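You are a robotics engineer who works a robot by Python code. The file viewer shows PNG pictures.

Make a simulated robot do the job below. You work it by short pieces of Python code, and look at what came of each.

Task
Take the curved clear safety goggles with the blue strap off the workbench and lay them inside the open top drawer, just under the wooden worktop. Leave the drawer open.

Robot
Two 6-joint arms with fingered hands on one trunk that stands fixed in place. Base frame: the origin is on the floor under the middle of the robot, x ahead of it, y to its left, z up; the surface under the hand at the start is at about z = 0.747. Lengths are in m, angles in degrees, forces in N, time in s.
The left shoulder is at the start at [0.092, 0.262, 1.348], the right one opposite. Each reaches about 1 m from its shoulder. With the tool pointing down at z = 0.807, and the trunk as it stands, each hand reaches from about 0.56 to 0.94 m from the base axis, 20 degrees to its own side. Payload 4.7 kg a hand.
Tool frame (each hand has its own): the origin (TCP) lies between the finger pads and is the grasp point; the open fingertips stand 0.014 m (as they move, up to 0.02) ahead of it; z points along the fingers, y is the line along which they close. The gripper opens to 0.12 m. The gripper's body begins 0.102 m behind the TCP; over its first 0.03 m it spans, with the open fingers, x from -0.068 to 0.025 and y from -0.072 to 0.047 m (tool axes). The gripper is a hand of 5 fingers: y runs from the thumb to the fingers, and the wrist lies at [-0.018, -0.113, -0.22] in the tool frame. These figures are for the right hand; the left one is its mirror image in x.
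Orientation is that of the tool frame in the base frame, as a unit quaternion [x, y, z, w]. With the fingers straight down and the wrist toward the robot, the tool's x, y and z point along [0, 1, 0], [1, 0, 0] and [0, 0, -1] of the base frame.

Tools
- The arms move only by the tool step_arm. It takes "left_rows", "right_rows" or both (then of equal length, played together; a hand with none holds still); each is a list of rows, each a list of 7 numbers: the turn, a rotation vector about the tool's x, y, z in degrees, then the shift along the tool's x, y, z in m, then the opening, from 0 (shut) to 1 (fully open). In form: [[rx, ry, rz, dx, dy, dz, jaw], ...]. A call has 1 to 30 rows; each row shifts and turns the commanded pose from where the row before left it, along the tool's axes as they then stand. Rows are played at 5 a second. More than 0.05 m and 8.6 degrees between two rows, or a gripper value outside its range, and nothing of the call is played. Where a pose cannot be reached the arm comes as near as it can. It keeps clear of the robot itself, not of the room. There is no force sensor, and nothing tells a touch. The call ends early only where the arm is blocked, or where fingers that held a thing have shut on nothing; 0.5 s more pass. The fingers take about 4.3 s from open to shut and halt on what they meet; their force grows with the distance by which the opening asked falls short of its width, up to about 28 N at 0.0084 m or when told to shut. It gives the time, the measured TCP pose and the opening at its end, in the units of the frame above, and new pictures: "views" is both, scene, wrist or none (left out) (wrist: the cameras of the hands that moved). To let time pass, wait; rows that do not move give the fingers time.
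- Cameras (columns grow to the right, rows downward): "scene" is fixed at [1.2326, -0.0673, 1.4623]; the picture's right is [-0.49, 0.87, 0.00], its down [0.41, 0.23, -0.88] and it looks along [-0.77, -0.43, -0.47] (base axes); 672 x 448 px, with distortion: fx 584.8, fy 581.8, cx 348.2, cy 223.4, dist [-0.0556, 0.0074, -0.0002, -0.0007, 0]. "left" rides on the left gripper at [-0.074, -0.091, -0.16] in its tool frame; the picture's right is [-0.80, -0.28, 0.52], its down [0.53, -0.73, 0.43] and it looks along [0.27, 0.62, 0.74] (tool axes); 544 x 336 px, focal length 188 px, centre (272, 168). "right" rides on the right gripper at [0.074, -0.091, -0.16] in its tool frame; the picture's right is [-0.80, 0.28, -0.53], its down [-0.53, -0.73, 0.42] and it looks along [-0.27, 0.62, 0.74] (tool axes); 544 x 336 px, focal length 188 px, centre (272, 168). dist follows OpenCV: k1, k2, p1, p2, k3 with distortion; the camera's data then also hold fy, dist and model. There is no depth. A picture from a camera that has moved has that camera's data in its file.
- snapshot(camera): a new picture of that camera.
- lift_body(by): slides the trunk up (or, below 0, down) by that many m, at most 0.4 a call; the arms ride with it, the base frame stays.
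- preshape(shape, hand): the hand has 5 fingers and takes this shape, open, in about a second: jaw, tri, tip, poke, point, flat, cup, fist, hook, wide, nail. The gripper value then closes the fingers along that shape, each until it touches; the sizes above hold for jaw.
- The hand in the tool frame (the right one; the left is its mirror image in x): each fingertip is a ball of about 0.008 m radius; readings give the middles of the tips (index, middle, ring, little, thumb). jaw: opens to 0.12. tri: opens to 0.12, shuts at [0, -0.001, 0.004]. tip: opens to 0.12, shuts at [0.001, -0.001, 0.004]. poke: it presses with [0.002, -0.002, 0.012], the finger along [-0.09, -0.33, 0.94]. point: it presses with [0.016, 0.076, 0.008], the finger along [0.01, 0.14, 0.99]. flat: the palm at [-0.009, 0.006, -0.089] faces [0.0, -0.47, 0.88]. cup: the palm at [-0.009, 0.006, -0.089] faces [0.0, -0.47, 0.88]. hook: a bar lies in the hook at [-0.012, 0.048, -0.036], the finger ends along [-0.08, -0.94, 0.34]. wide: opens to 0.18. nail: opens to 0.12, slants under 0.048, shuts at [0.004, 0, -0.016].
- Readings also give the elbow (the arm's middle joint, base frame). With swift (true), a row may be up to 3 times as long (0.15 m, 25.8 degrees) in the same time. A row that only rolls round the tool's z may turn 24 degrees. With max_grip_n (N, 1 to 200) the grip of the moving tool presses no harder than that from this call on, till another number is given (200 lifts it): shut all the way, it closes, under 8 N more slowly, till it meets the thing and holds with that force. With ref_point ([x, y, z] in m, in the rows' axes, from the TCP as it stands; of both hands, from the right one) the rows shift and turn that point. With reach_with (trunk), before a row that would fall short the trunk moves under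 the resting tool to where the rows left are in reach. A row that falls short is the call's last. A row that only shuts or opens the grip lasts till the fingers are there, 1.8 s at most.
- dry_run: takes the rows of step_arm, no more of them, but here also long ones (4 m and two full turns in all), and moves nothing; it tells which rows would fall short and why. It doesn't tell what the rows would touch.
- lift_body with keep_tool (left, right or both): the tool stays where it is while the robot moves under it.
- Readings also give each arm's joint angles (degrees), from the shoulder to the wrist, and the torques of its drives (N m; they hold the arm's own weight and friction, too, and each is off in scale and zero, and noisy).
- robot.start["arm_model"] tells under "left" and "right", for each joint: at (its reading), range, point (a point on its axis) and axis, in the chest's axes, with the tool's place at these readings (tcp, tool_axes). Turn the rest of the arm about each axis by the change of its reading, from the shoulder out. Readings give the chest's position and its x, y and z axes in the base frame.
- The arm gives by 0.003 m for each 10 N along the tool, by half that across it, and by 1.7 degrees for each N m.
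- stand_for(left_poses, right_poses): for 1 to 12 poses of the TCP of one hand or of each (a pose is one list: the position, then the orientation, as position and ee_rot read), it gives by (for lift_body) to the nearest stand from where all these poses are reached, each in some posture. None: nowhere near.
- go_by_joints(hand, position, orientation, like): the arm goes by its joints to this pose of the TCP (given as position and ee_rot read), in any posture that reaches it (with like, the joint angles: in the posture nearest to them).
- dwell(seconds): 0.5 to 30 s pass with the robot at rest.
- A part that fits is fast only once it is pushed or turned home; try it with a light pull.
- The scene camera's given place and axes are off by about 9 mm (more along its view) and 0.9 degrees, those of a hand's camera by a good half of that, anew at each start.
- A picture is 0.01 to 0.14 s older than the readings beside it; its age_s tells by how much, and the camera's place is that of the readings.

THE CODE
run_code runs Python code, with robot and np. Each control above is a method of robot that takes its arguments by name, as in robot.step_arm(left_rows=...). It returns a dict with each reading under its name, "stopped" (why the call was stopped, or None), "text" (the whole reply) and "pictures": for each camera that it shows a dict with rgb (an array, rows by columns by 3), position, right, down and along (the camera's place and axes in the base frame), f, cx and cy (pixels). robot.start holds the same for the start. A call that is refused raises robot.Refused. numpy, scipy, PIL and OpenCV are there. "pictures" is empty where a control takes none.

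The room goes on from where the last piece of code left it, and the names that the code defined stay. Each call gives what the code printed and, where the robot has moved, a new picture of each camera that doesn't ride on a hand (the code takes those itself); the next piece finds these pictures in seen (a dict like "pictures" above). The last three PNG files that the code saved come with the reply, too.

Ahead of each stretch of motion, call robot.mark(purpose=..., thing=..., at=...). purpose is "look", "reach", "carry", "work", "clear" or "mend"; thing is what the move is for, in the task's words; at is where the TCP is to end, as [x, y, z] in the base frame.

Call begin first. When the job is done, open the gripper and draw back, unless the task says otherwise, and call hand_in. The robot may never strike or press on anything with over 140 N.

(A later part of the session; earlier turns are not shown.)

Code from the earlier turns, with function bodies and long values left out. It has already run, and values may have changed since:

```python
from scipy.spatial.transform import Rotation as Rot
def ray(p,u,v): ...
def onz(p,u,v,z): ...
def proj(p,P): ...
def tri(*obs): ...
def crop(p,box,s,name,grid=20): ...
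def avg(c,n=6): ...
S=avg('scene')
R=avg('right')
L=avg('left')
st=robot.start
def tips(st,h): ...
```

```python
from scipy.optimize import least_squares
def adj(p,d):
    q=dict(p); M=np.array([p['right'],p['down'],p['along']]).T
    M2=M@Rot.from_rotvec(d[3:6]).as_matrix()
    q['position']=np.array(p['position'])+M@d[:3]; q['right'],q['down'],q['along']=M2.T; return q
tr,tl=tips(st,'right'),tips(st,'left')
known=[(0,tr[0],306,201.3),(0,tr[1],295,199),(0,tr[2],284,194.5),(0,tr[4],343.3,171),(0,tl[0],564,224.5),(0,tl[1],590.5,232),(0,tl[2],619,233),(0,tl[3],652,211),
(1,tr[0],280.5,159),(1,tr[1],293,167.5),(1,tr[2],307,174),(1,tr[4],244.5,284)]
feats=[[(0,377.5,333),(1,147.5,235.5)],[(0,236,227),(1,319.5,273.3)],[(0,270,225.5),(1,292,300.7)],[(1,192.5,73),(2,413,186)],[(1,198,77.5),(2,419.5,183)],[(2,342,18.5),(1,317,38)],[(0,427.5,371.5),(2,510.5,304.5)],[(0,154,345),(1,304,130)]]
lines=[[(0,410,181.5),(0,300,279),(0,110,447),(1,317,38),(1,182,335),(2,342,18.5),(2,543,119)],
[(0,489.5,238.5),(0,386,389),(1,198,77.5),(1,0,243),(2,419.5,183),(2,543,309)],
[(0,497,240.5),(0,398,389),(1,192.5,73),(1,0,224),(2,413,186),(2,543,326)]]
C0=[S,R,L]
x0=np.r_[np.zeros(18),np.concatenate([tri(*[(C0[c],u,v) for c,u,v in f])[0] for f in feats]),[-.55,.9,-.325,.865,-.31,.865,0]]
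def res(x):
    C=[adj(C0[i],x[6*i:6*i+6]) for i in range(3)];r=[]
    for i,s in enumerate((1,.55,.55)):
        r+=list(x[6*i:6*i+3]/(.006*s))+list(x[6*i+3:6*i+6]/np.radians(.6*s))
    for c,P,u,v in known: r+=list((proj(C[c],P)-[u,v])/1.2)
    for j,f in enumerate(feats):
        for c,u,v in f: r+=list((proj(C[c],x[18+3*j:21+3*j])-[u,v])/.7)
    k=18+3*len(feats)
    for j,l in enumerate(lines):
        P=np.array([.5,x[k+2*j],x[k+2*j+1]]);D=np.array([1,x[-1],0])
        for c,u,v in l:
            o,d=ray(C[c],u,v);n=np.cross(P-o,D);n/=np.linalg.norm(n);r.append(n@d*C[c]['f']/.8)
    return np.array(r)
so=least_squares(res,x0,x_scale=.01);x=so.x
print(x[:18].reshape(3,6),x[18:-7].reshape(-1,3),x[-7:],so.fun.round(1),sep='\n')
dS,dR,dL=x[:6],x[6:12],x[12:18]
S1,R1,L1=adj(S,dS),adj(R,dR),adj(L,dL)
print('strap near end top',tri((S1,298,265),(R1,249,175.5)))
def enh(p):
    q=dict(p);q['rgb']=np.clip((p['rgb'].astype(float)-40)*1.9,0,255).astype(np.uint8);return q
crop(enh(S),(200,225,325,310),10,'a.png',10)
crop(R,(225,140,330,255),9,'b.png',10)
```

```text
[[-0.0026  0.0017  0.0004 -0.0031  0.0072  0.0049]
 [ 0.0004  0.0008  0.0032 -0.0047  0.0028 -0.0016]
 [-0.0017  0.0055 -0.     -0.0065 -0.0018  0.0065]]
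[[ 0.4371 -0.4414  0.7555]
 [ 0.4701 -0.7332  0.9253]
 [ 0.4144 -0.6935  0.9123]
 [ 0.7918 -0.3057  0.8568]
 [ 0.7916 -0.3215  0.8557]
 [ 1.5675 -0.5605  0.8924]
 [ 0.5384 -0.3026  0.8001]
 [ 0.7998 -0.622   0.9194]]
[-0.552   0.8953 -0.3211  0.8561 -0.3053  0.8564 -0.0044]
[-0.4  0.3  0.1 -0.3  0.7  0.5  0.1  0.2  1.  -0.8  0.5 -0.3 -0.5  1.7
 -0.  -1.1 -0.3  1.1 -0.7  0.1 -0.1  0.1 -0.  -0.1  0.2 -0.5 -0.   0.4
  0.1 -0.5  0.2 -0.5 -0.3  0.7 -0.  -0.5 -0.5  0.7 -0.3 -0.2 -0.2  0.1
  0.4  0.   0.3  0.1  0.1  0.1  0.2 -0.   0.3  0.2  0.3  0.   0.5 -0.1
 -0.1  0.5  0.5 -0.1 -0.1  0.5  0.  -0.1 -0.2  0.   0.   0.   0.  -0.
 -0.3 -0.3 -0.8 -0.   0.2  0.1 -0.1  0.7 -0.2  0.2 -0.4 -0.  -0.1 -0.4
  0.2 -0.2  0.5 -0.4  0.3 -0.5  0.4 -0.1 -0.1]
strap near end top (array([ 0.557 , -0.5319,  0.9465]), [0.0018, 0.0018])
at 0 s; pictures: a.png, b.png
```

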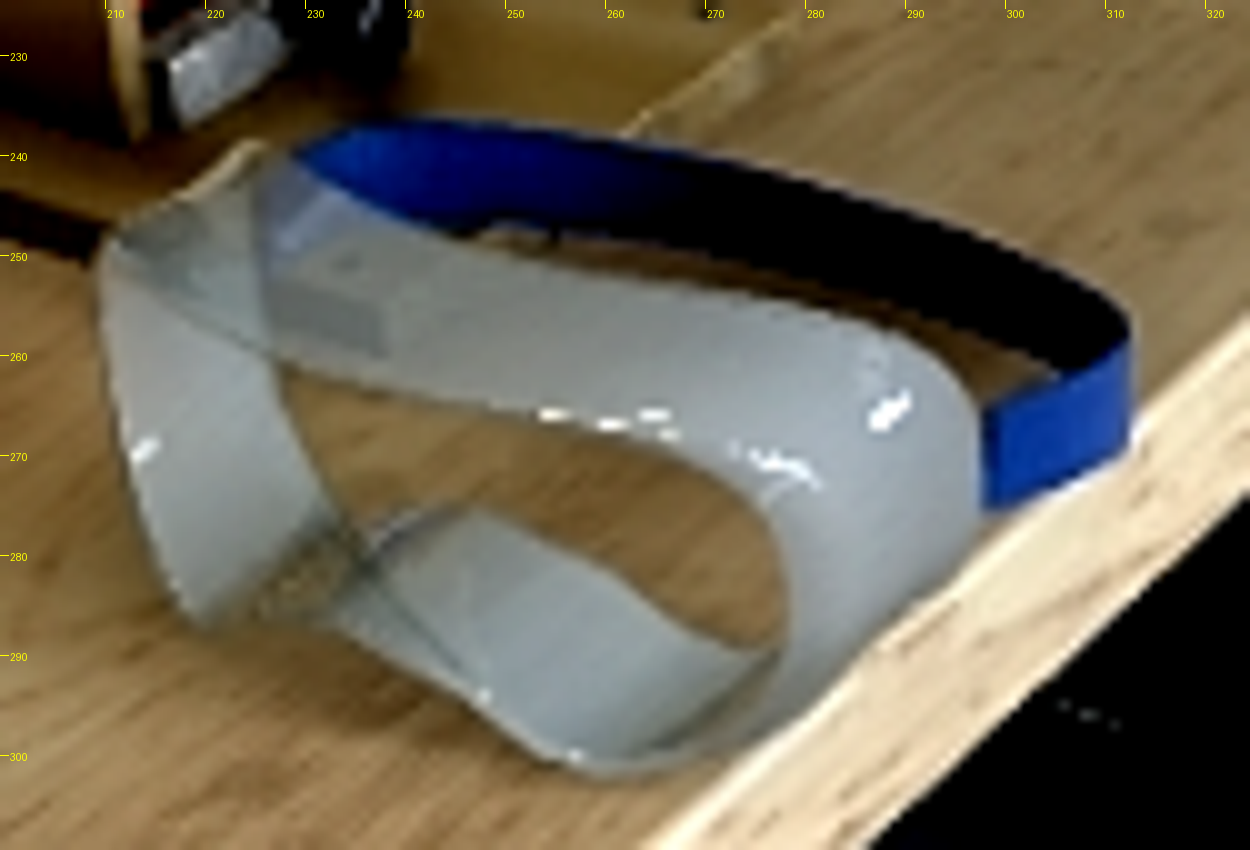

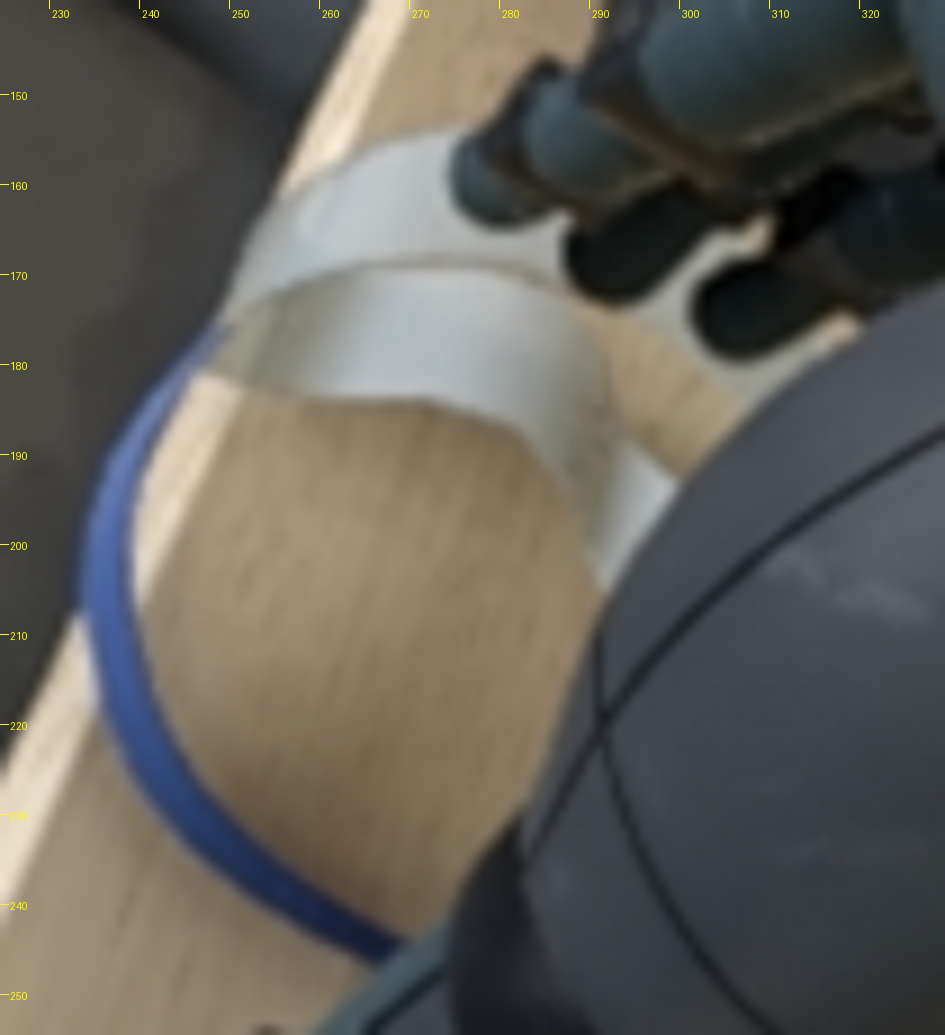

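```python
from PIL import ImageDraw
def gog(q,n=400):
    X,Y,Z,yaw,pit,W,H,k,D,W2,H2,k2,e,nh,nw,Ls,sw,sc,nh2=q[:19]
    t=np.linspace(0,2*np.pi,n)
    cb=np.sign(np.cos(t))*abs(np.cos(t))**e; sb=np.sign(np.sin(t))*abs(np.sin(t))**e
    def rim(W,H,k,a0,nh):
        b=W*cb;c=H*sb+(sb<0)*nh*np.exp(-(b/nw)**2); return np.c_[a0-k*b*b,b,c]
    ph=np.linspace(0,np.pi,n)
    a0=-D-k2*W2**2
    strap=lambda c:np.c_[a0-Ls*np.sin(ph),W2*np.cos(ph),0*ph+c]
    cur=[rim(W,H,k,0,nh),rim(W2,H2,k2,-D,nh2),strap(sc+sw/2),strap(sc-sw/2)]
    Rm=Rot.from_euler('ZYX',[yaw,pit,q[19] if len(q)>19 else 0])
    return [Rm.apply(c)+[X,Y,Z] for c in cur]
obs=[(S1,0,[(210,249),(209.5,253),(211,265),(214,277),(219,287),(233,286),(245,293),(252,299),(260,301.5),(270,297),(277,290),(278.5,283),(276,276),(268,270),(255,266.5),(240,264),(228,261),(218,255)]),
(S1,1,[(225,239),(224.5,245),(226,257),(229,268),(233,277),(246,275),(260,282),(268,288),(275,290),(297,277),(297.5,266),(293,260),(285,256),(270,253),(255,251),(243,248),(232,242)]),
(R1,0,[(256,161),(264,156),(274,153.5),(293,188),(300,192)]),
(R1,1,[(250,175),(256,171),(265,169),(275,168.7),(285,170.5),(293,174),(300,179),(307,185),(247,180),(253,182.5),(260,184),(272,184),(282,187.5),(287,195),(291,204)]),
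(S1,2,[(229,240),(236,237),(244,236),(260,238),(280,242),(295,247),(307,252),(312.5,258),(306,262),(298,265)]),
(S1,3,[(227,251),(250,247),(270,250),(290,255.5),(305,262),(312,269),(298,276)]),
(R1,2,[(244,186),(240,195),(239,206),(241,218),(247,229),(257,238),(269,244)]),
(R1,3,[(241,183),(235.5,192),(233.3,205),(235,218),(241,230),(252,240),(266,247)])]
def projN(p,P):
    q=P-p['position'];z=q@p['along'];x=q@p['right']/z;y=q@p['down']/z
    if 'dist' in p:
        k1,k2,p1,p2,_=p['dist'];r2=x*x+y*y;s=1+k1*r2+k2*r2*r2
        x,y=x*s+2*p1*x*y+p2*(r2+2*x*x), y*s+p1*(r2+2*y*y)+2*p2*x*y
    return np.c_[p['f']*x+p['cx'],p.get('fy',p['f'])*y+p['cy']]
def dseg(c,pts):
    a=c[:-1];d=c[1:]-a;o=[]
    for p in np.array(pts,float):
        t=np.clip(((p-a)*d).sum(1)/((d*d).sum(1)+1e-12),0,1);o.append(np.linalg.norm(a+t[:,None]*d-p,axis=1).min())
    return o
q0=np.array([.62,-.615,.94,0,-.25,.075,.032,4,.035,.08,.035,4,.6,.02,.02,.1,.018,0,.02])
sg=np.array([.03,.03,.03,.3,.3,.02,.02,3,.02,.02,.02,3,.2,.02,.01,.04,.01,.01,.02])
def r2(q):
    c=gog(q);r=list((q-q0)/sg)
    for p,i,pts in obs:r+=dseg(projN(p,c[i]),pts)
    r.append((min(c[0][:,2].min(),c[1][:,2].min())-.8955)/.002)
    return r
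so=least_squares(r2,q0,x_scale=sg,loss='soft_l1');q=so.x;print(q,np.sqrt(np.mean(so.fun**2)))
c=gog(q)
for k in c: print(k.min(0),k.max(0))
print('top front',c[0][100],'top rear',c[1][100],'nose',c[0][299],c[1][299],'strap back',c[2][200])
def over(p,c,box,s,name):
    im=crop(p,box,s,name,10);d=ImageDraw.Draw(im)
    for k,col in zip(c,['red','lime','cyan','magenta']):
        d.line([tuple(v) for v in (projN(p,k)-box[:2]+.5)*s],fill=col)
    im.save(name)
over(S1,c,(200,225,325,310),8,'a.png');over(R1,c,(220,140,350,265),7,'b.png')
```

```text
[ 0.6331 -0.6147  0.9378 -0.0542 -0.0486  0.0741  0.0344  5.4708  0.0409
  0.0821  0.0388  5.4814  0.6312  0.023   0.0273  0.0852  0.0254 -0.0126
  0.0253] 2.049723224518273
[ 0.5989 -0.6871  0.9069] [ 0.6339 -0.5391  0.9722]
[ 0.5508 -0.6925  0.9   ] [ 0.5932 -0.5285  0.9746]
[ 0.4704 -0.6925  0.9301] [ 0.5599 -0.5284  0.9342]
[ 0.4717 -0.6926  0.9047] [ 0.5612 -0.5285  0.9088]
top front [ 0.6313 -0.6169  0.9722] top rear [ 0.5903 -0.6149  0.9746] nose [ 0.6335 -0.617   0.9263] [ 0.5928 -0.6151  0.9221] strap back [ 0.4705 -0.6063  0.9301]
at 0 s; pictures: a.png, b.png
```

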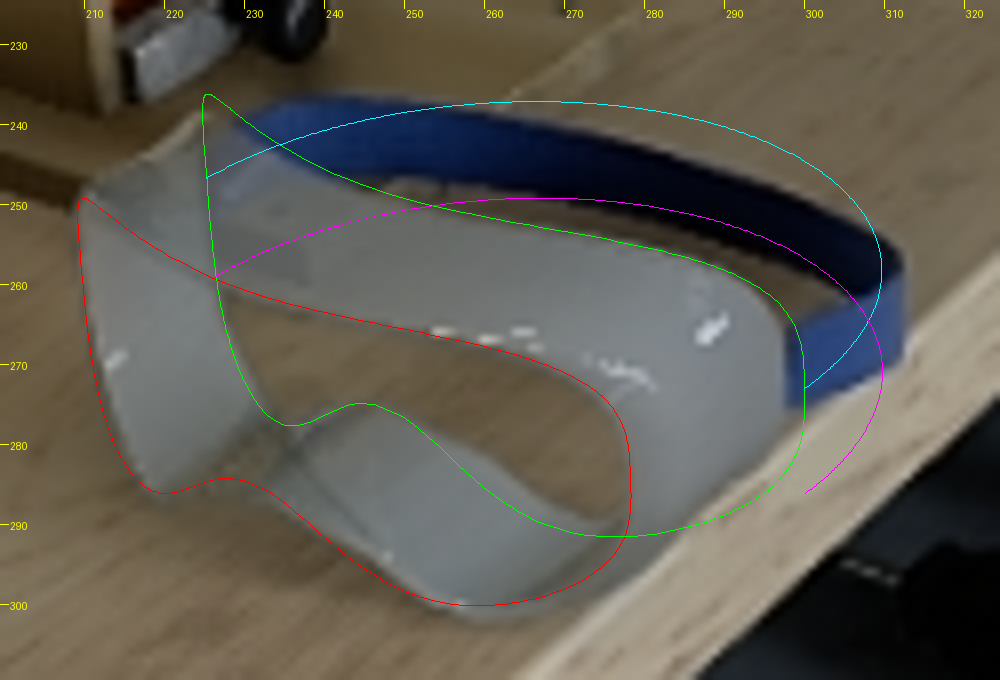

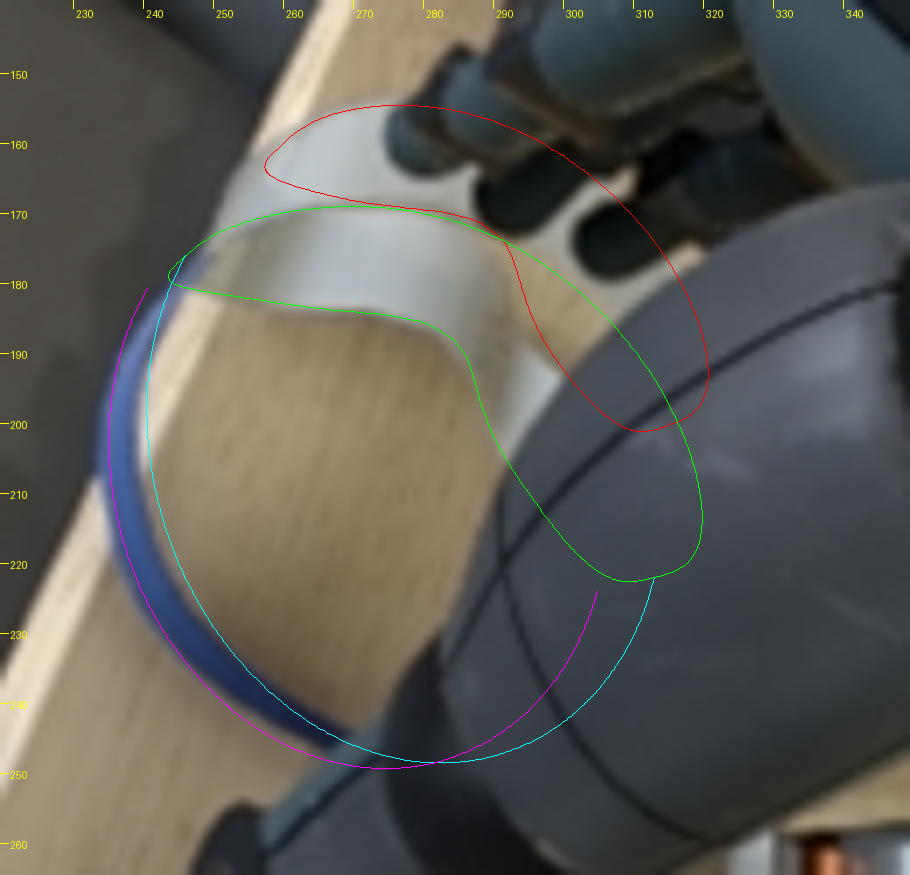

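```python
def gog(q,n=400):
    X,Y,Z,yaw,pit,W,H,k,D,W2,H2,k2,e,nh,nw,Ls,sw,sc,nh2,rol,dr,es,Ws,ed=q
    t=np.linspace(0,2*np.pi,n)
    cb=np.sign(np.cos(t))*abs(np.cos(t))**e; sb=np.sign(np.sin(t))*abs(np.sin(t))**e
    def rim(W,H,k,a0,nh):
        b=W*cb;c=H*sb+(sb<0)*nh*np.exp(-(b/nw)**2); return np.c_[a0-k*b*b,b,c]
    ph=np.linspace(0,np.pi,n);sp=abs(np.sin(ph))**es
    a0=-D-k2*W2**2
    strap=lambda c:np.c_[a0-Ls*sp,Ws*np.cos(ph),c-dr*sp**ed]
    cur=[rim(W,H,k,0,nh),rim(W2,H2,k2,-D,nh2),strap(sc+sw/2),strap(sc-sw/2)]
    Rm=Rot.from_euler('ZYX',[yaw,pit,rol])
    return [Rm.apply(c)+[X,Y,Z] for c in cur]
q0=np.array([.633,-.615,.935,-.05,-.03,.075,.034,5,.04,.08,.038,5,.6,.023,.027,.095,.018,0,.025,0,.025,.8,.08,1.3])
sg=np.array([.03,.03,.03,.3,.3,.02,.02,3,.02,.02,.02,3,.2,.02,.01,.04,.01,.01,.02,.005,.02,.2,.02,.5])
so=least_squares(r2,q0,x_scale=sg,loss='soft_l1');q=so.x;print(q,np.sqrt(np.mean(so.fun**2)))
c=gog(q)
for k in c: print(k.min(0),k.max(0))
print('top front',c[0][100],'top rear',c[1][100],'nose',c[0][299],c[1][299],'strap back',c[2][200])
over(S1,c,(200,225,325,310),8,'a.png');over(R1,c,(220,140,350,265),7,'b.png')
R0=Rot.from_matrix(np.array([[0,1,0],[1,0,0],[0,0,-1]]).T)
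for yaw in (-5,-20):
    Q=list((Rot.from_euler('z',yaw,degrees=True)*R0).as_quat())
    print(robot.stand_for(right_poses=[[.61,-.612,.95]+Q,[.61,-.612,1.03]+Q,[.66,-.437,1.0]+Q,[.66,-.437,.80]+Q])['text'])
```

```text
code8:8: RuntimeWarning: divide by zero encountered in power
  ph=np.linspace(0,np.pi,n);sp=abs(np.sin(ph))**es
code8:13: RuntimeWarning: invalid value encountered in matmul
  return [Rm.apply(c)+[X,Y,Z] for c in cur]
[ 0.6323 -0.6105  0.9366 -0.0211 -0.0061  0.0709  0.0353  5.1011  0.0405
  0.0766  0.0383  5.2469  0.5653  0.024   0.0267  0.0867  0.0221  0.0035
  0.0251  0.0006  0.028   0.5479  0.0796  1.3602] 0.665735472537972
[ 0.6051 -0.6809  0.9047] [ 0.6323 -0.539   0.9719]
[ 0.5594 -0.6855  0.9011] [ 0.5918 -0.5324  0.9746]
[ 0.4744 -0.6886  0.9221] [ 0.5626 -0.5291  0.9507]
[ 0.4745 -0.6886  0.9   ] [ 0.5627 -0.5291  0.9286]
top front [ 0.632  -0.6136  0.9719] top rear [ 0.5914 -0.613   0.9746] nose [ 0.6323 -0.6136  0.9249] [ 0.5917 -0.613   0.9227] strap back [ 0.4744 -0.6075  0.9221]
by: 0.0
by: 0.0
at 0 s; pictures: scene, a.png, b.png
```

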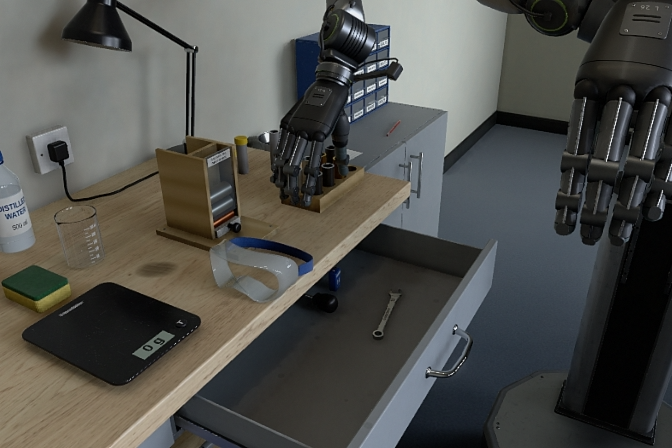

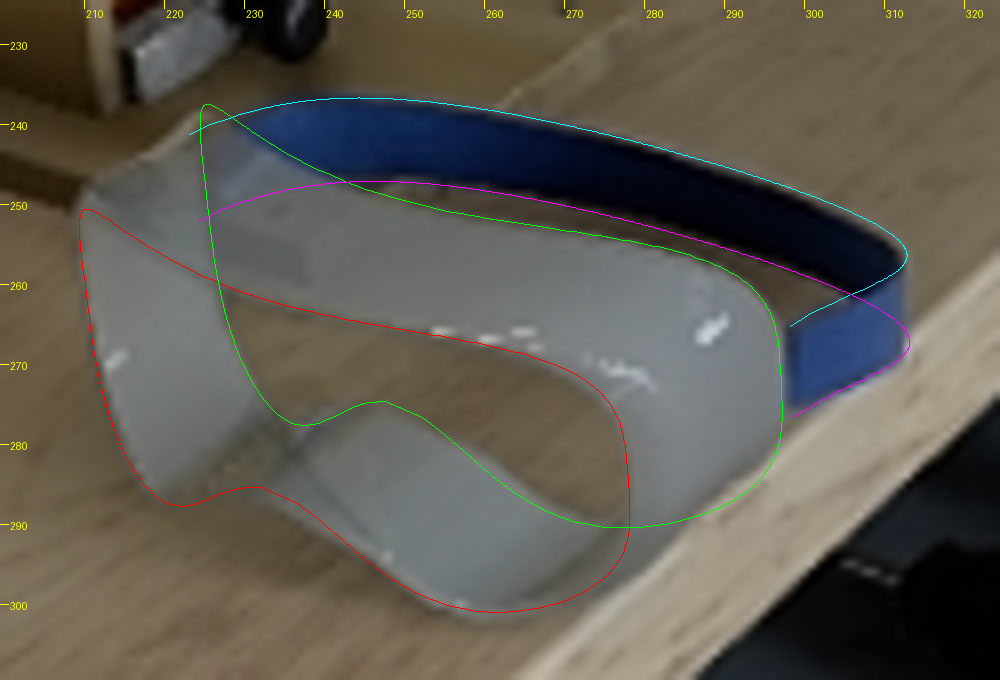

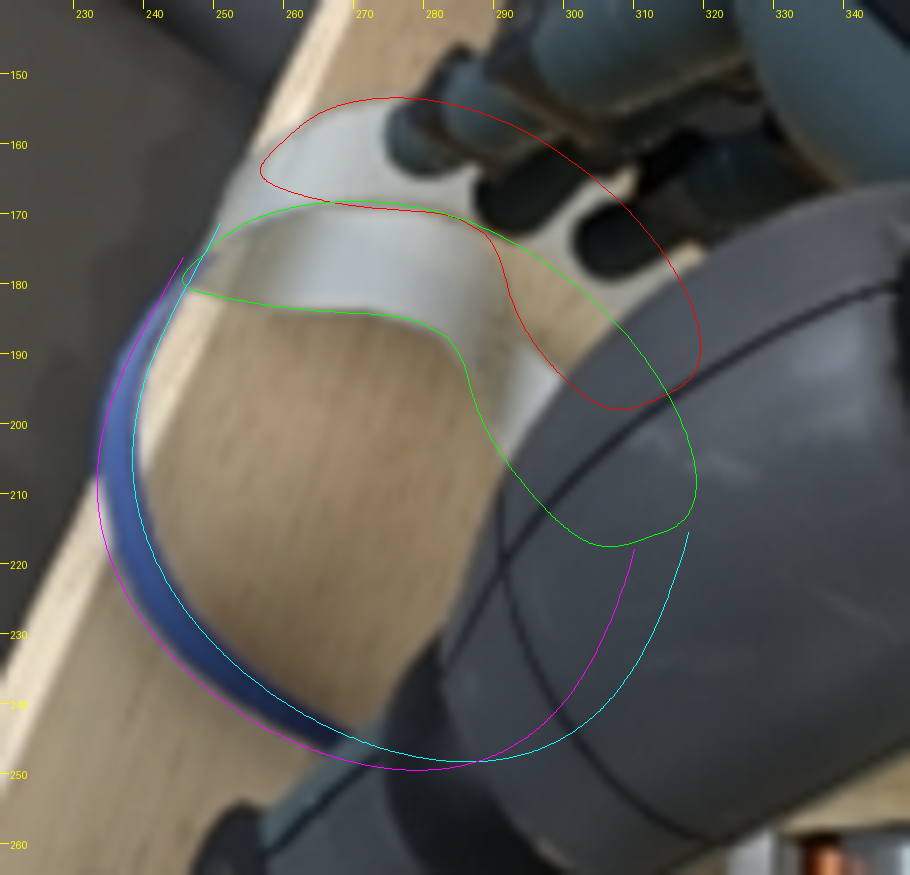

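```python
state=dict(robot.start)
def mkrows(pts,jaws,Rt=None,step=.025):
    p0=np.array(state['right_position']);Ra=Rot.from_quat(state['right_ee_rot'])
    if Rt is None:Rt=Ra
    P=np.array([p0]+list(pts),float)
    s=np.r_[0,np.cumsum(np.linalg.norm(np.diff(P,axis=0),axis=1))]
    n=max(2,int(np.ceil(s[-1]/step)));u=np.linspace(0,1,n+1);u=.4*u+.6*(3*u*u-2*u**3)
    Q=np.c_[[np.interp(u*s[-1],s,P[:,i]) for i in range(3)]].T
    rv=(Ra.inv()*Rt).as_rotvec();rows=[]
    for i in range(n):
        Ri=Ra*Rot.from_rotvec(rv*u[i])
        rows.append([float(v) for v in np.r_[np.degrees(rv*(u[i+1]-u[i])),Ri.inv().apply(Q[i+1]-Q[i]),jaws[0]+(jaws[1]-jaws[0])*(i+1)/n]])
    return rows
def bez(*P,n=20):
    from math import comb
    P=np.array(P,float);m=len(P)-1
    return [sum(comb(m,i)*t**i*(1-t)**(m-i)*P[i] for i in range(m+1)) for t in np.linspace(0,1,n+1)[1:]]
def show(r):
    state.update({k:v for k,v in r.items() if k!='pictures'})
    for k in ('stopped','clock','right_position','right_ee_rot','right_grip_width','right_fingertips','right_joint angles','right_joint torques','right_elbow'):print(k,r.get(k))
Rg=Rot.from_euler('z',-1.5,degrees=True)*R0
pre=[.611,-.608,1.012]
rows=mkrows(bez(state['right_position'],[.60,-.603,1.06],pre),(1,.72),Rg)
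d=robot.dry_run(right_rows=rows+[[0,0,0,0,0,.047,.72],[0,0,0,0,0,-.04,.72],[0,0,0,.172,.03,0,.72],[0,0,0,0,0,.19,.72]]);print(d['text'])
```

```text
every row is in reach
right fingertips at the last pose, as now bent (base frame): [[0.71, -0.432, 0.814], [0.71, -0.452, 0.813], [0.71, -0.472, 0.818], [0.708, -0.49, 0.84], [0.573, -0.435, 0.815]]
at 0 s; pictures: scene
```

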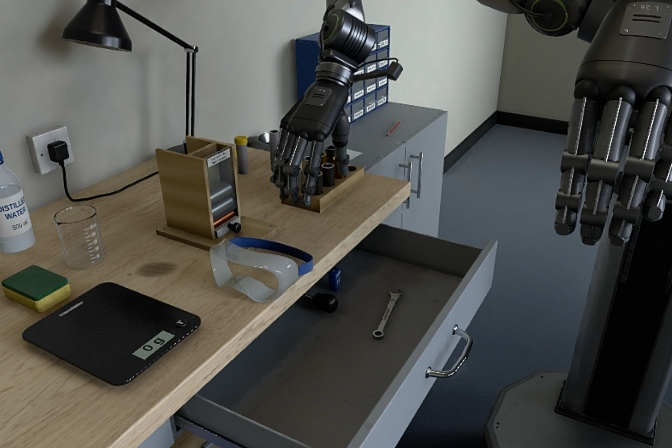

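```python
robot.mark(purpose='reach',thing='safety goggles',at=[.611,-.608,.965])
r=robot.preshape(shape='tri',hand='right');state.update({k:v for k,v in r.items() if k!='pictures'})
rows=mkrows(bez(state['right_position'],[.60,-.603,1.06],pre),(1,.72),Rg)
r=robot.step_arm(right_rows=rows,views='both');show(r)
Sa,Ra_=adj(r['pictures']['scene'],dS),adj(r['pictures']['right'],dR)
over(Sa,c,(170,170,345,320),6,'a.png');over(Ra_,c,(100,80,420,336),3,'b.png')
```

```text
stopped None
clock 3.3
right_position [0.6089, -0.6088, 1.0147]
right_ee_rot [0.716, 0.698, 0.002, 0.0]
right_grip_width 0.0818
right_fingertips [[0.0102, 0.0486, 0.0053], [-0.0115, 0.046, 0.0044], [-0.0304, -0.0078, -0.0676], [-0.0425, -0.0102, -0.0751], [0.0004, -0.0462, 0.0036]]
right_joint angles [13.0, 64.9, 0.0, 97.1, 59.2, -68.6, 12.3]
right_joint torques [13.7, 19.49, -0.36, 3.63, -0.29, 1.35, -0.2]
right_elbow [0.1684, -0.6492, 1.1646]
at 3 s; pictures: scene, a.png, b.png
```

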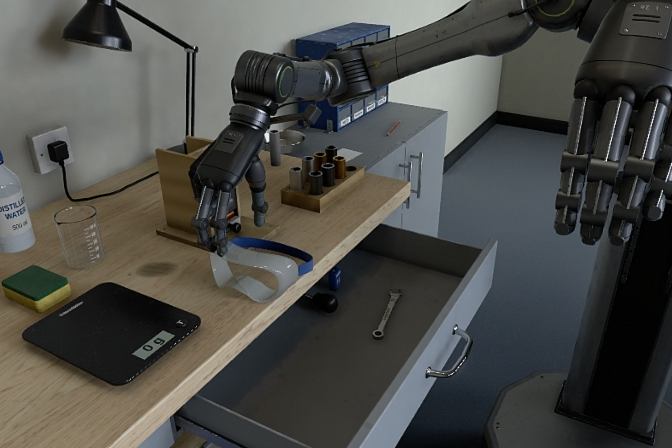

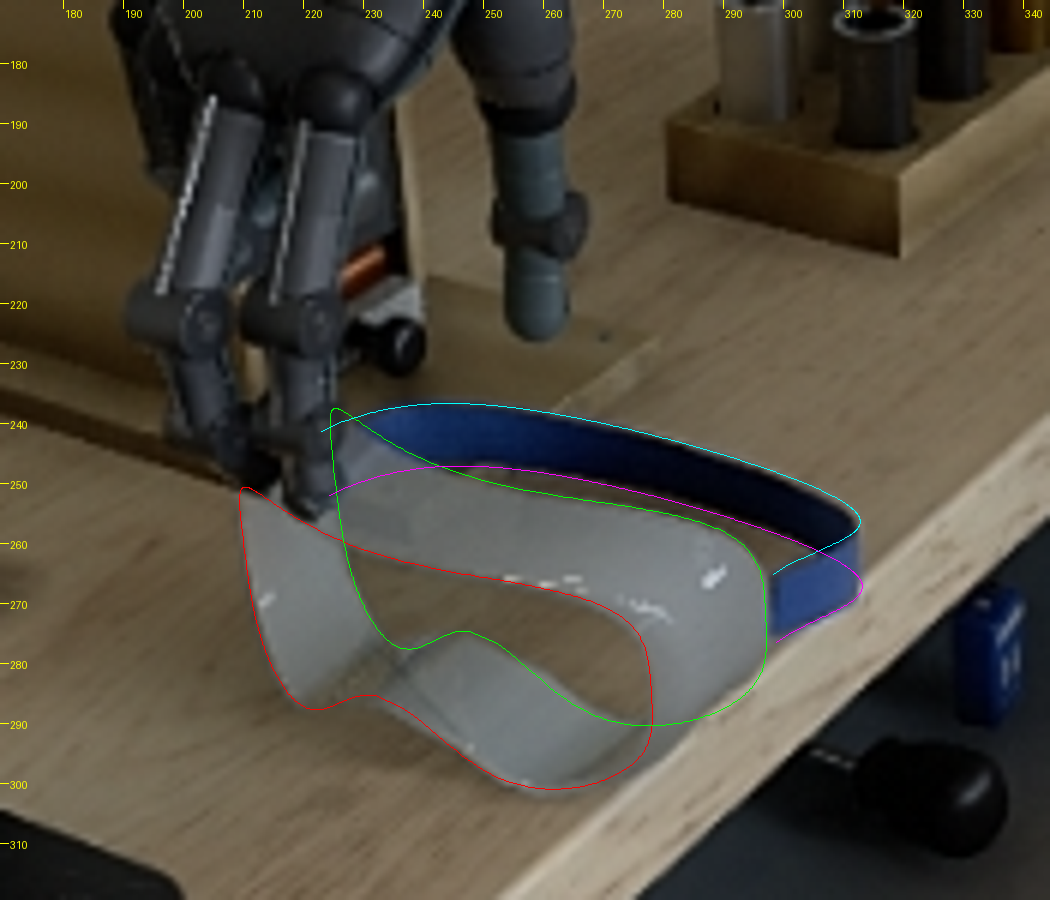

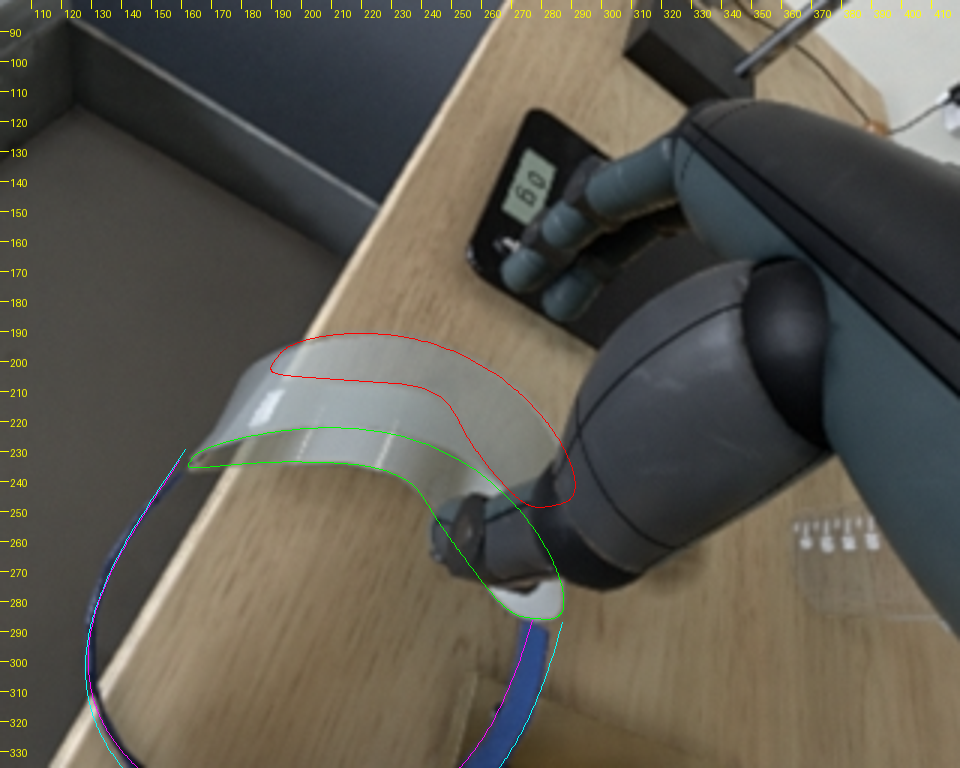

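```python
rows=mkrows([[.6105,-.609,.965]],(.72,.58),Rg,step=.013)
rows+=[[0,0,0,0,0,0,.25],[0,0,0,0,0,0,0]]
r=robot.step_arm(right_rows=rows,views='both',max_grip_n=10);show(r)
Sa,Ra_=adj(r['pictures']['scene'],dS),adj(r['pictures']['right'],dR)
over(Sa,c,(170,170,345,320),6,'a.png');over(Ra_,c,(100,80,420,336),3,'b.png')
```

```text
stopped None
clock 7.3
right_position [0.6111, -0.6073, 0.9656]
right_ee_rot [0.715, 0.699, -0.002, 0.001]
right_grip_width 0.0347
right_fingertips [[0.0109, 0.0256, 0.0048], [-0.0092, 0.0251, 0.0058], [-0.0291, -0.0056, -0.077], [-0.044, -0.0063, -0.0837], [0.0007, -0.0279, 0.0028]]
right_joint angles [11.8, 59.7, 0.0, 94.5, 54.7, -66.8, 9.3]
right_joint torques [14.3, 19.72, -0.41, 4.89, -0.26, 1.23, -0.19]
right_elbow [0.1702, -0.6297, 1.1288]
at 7 s; pictures: scene, a.png, b.png
```

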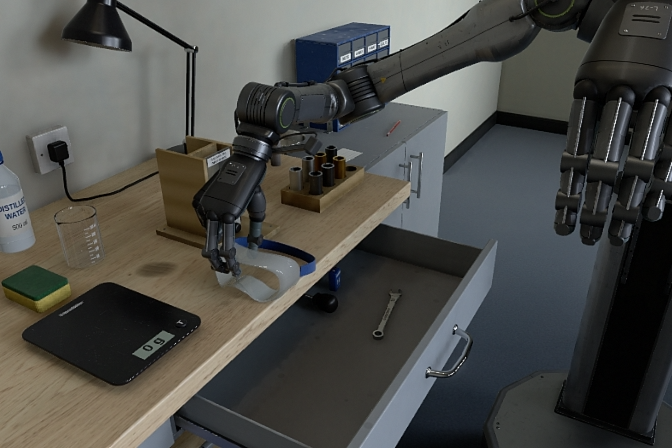

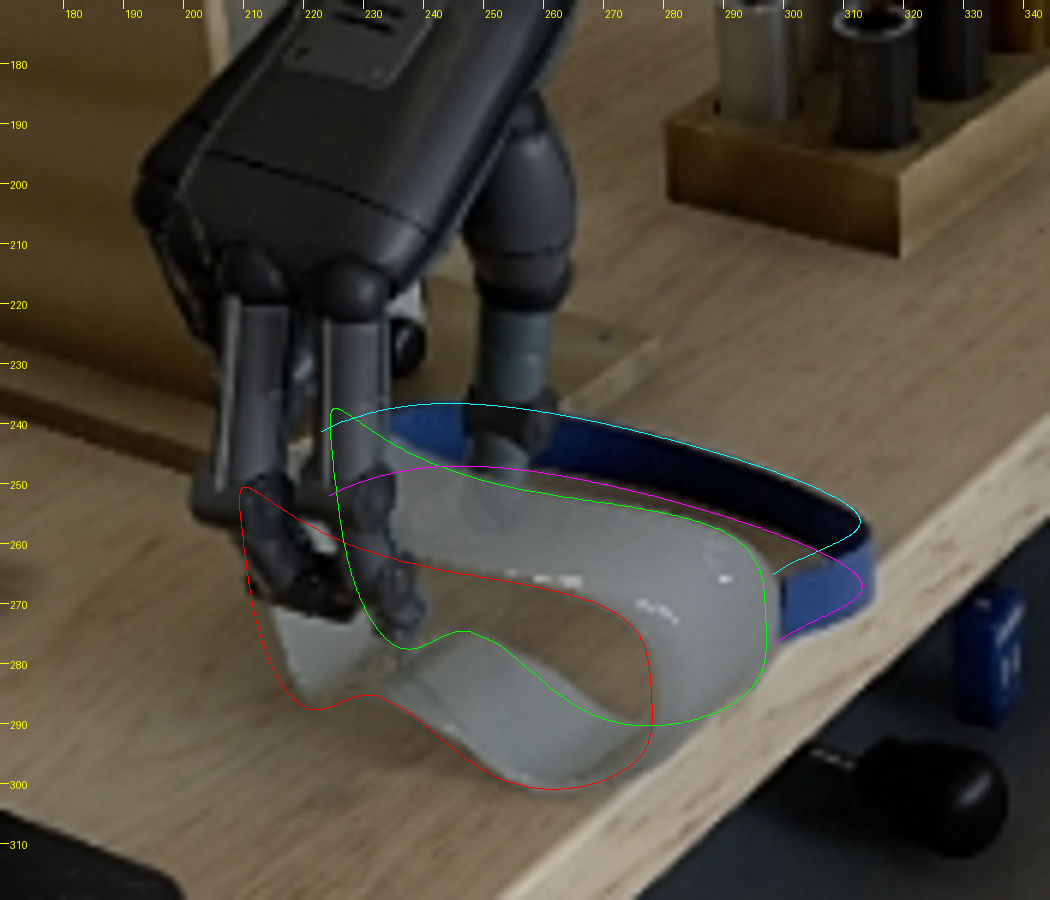

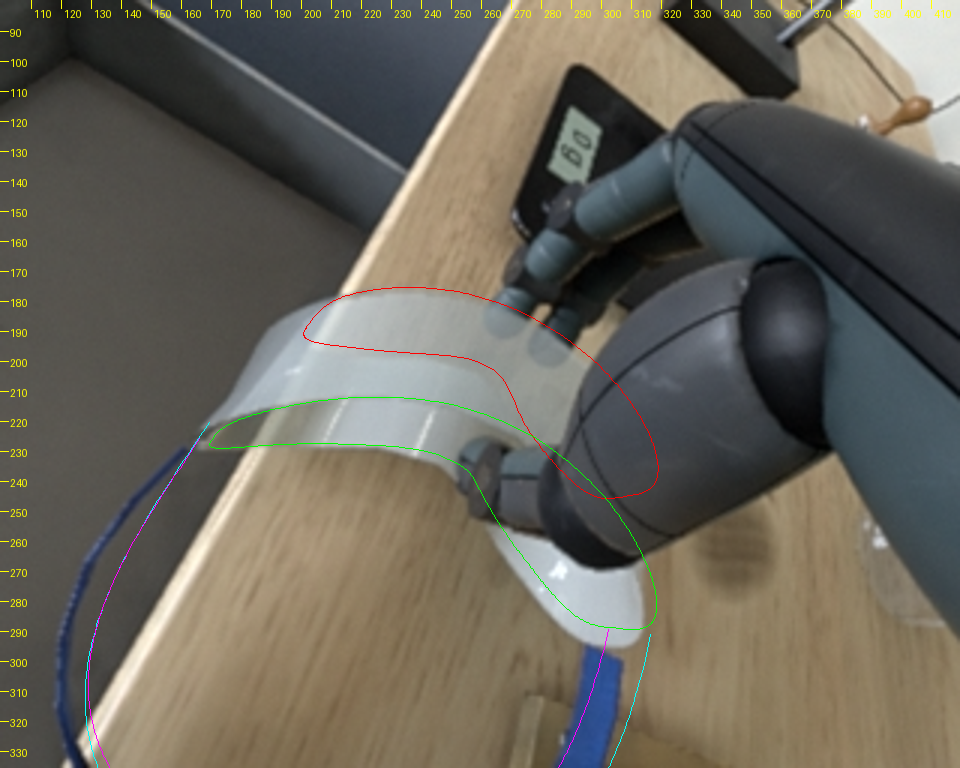

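```python
Rgrasp=r['pictures']['right'];gpos=np.array(state['right_position']);grot=Rot.from_quat(state['right_ee_rot'])
robot.mark(purpose='carry',thing='safety goggles',at=[.64,-.44,.816])
rows=mkrows(bez(gpos,gpos+[0,0,.03],[.613,-.595,1.005]),(0,0),Rg,step=.011)
r=robot.step_arm(right_rows=rows,views='both');show(r)
def held():
    Rn=Rot.from_quat(state['right_ee_rot'])*grot.inv()
    return [Rn.apply(k+[-.003,.004,0]-gpos)+state['right_position'] for k in c]
Sa,Ra_=adj(r['pictures']['scene'],dS),adj(r['pictures']['right'],dR)
over(Sa,held(),(170,170,345,320),6,'a.png');over(Ra_,held(),(100,80,420,336),3,'b.png')
```

```text
stopped None
clock 8.6
right_position [0.6107, -0.595, 1.0059]
right_ee_rot [0.715, 0.699, -0.002, 0.001]
right_grip_width 0.0347
right_fingertips [[0.0109, 0.0256, 0.0048], [-0.0092, 0.0251, 0.0058], [-0.0291, -0.0056, -0.077], [-0.044, -0.0063, -0.0837], [0.0007, -0.0279, 0.0028]]
right_joint angles [13.5, 62.5, 0.0, 98.0, 56.3, -70.3, 13.0]
right_joint torques [14.96, 19.13, -0.43, 3.81, -0.18, 1.31, -0.24]
right_elbow [0.1741, -0.6385, 1.1488]
at 9 s; pictures: scene, a.png, b.png
```

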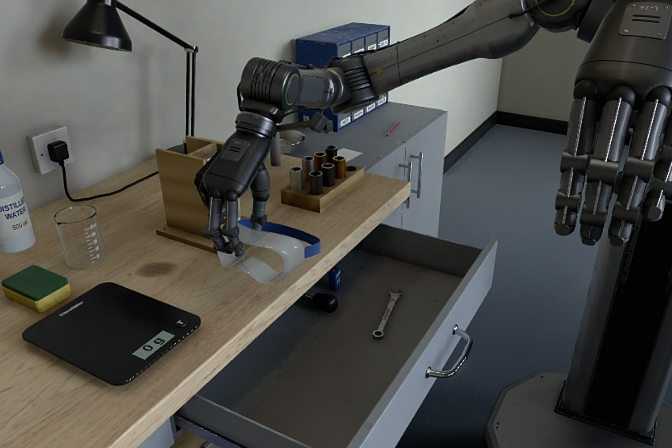

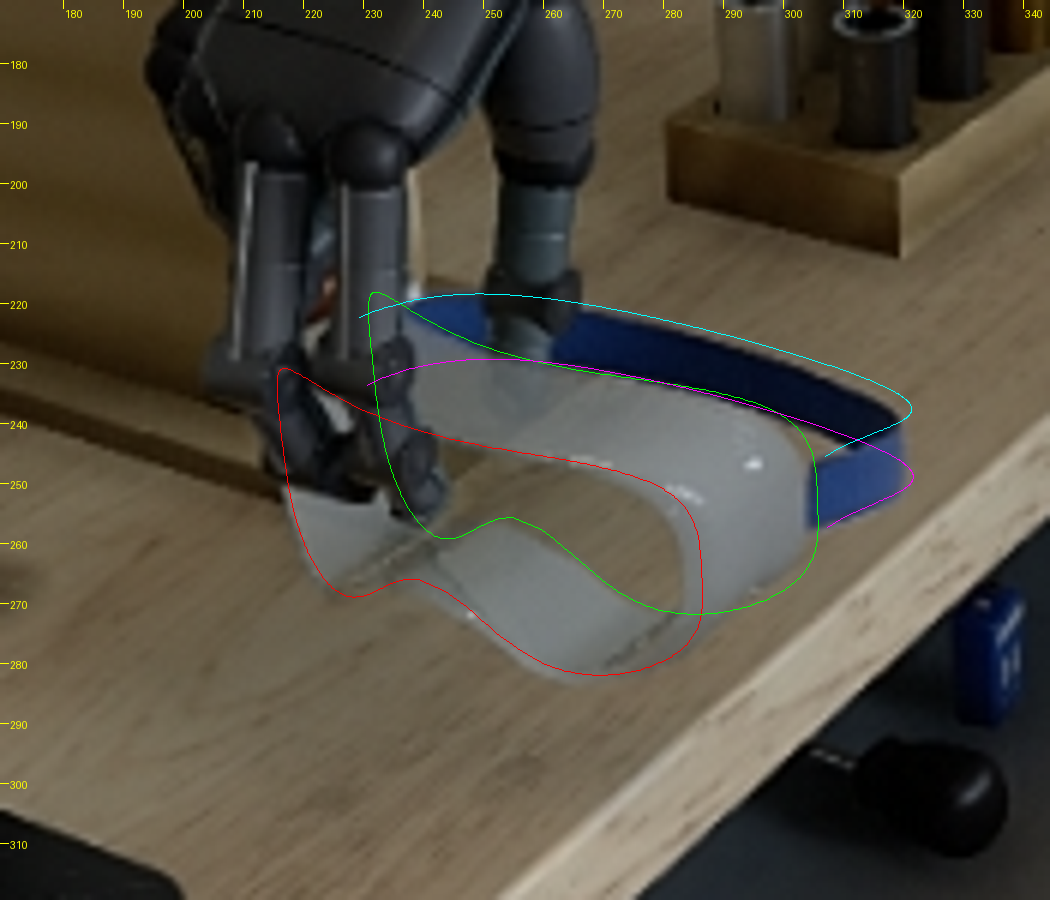

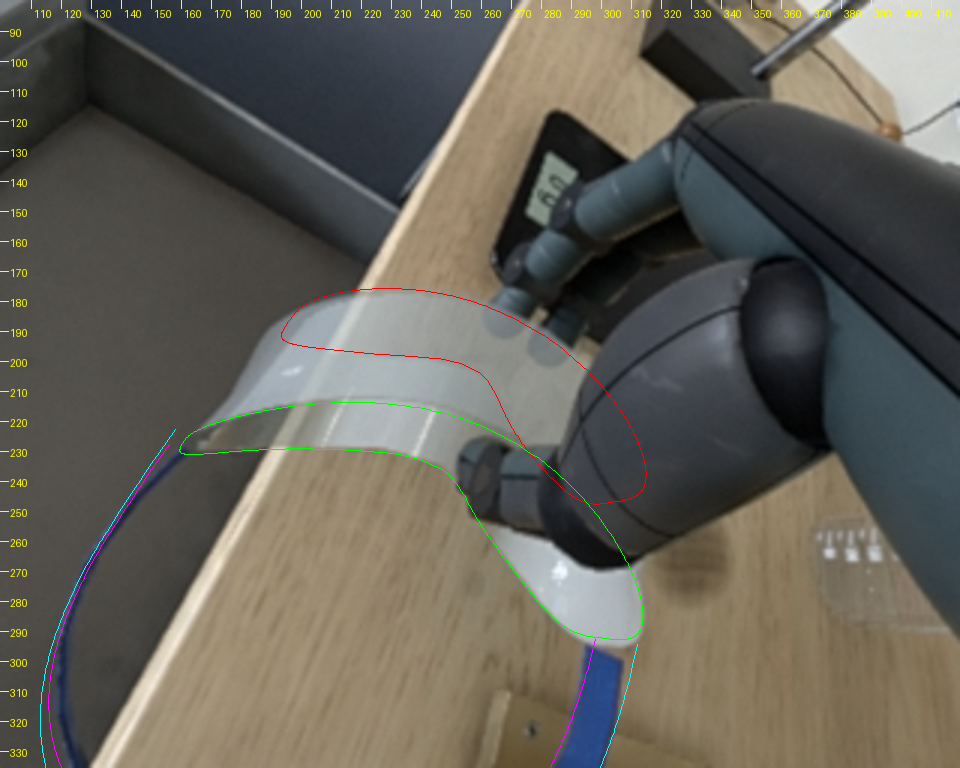

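```python
p0=np.array(state['right_position'])
pts=bez(p0,[.62,-.55,1.015],[.635,-.485,1.008])+bez([.635,-.485,1.008],[.645,-.439,1.003],[.645,-.439,.96])+[[.645,-.439,.875]]
Rp=Rot.from_euler('z',-.5,degrees=True)*R0
rows=mkrows(pts,(0,0),Rp,step=.018)
print(robot.dry_run(right_rows=rows+[[0,0,0,0,0,.06,0]])['text'])
r=robot.step_arm(right_rows=rows,views='both');show(r)
Sa,Ra_=adj(r['pictures']['scene'],dS),adj(r['pictures']['right'],dR)
over(Sa,held(),(220,250,420,430),5,'a.png');over(Ra_,held(),(0,0,420,336),3,'b.png')
La=adj(robot.snapshot(camera='left')['pictures']['left'],dL);over(La,held(),(380,120,544,336),4,'c.png')
```

```text
every row is in reach
right fingertips at the last pose, as now bent (base frame): [[0.673, -0.429, 0.81], [0.672, -0.45, 0.81], [0.641, -0.47, 0.892], [0.639, -0.484, 0.898], [0.619, -0.439, 0.812]]
stopped None
clock 12.3
right_position [0.6482, -0.4412, 0.8743]
right_ee_rot [0.712, 0.702, 0.002, -0.002]
right_grip_width 0.0349
right_fingertips [[0.0109, 0.0256, 0.0048], [-0.0092, 0.0251, 0.0058], [-0.0308, -0.0053, -0.0777], [-0.044, -0.0063, -0.0837], [0.0008, -0.028, 0.0029]]
right_joint angles [15.8, 32.9, 0.0, 99.2, 28.4, -76.0, 10.7]
right_joint torques [16.7, 10.72, -0.31, 7.68, -0.27, 1.43, -0.24]
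right_elbow [0.2199, -0.4919, 0.9962]
at 12 s; pictures: scene, a.png, b.png, c.png
```

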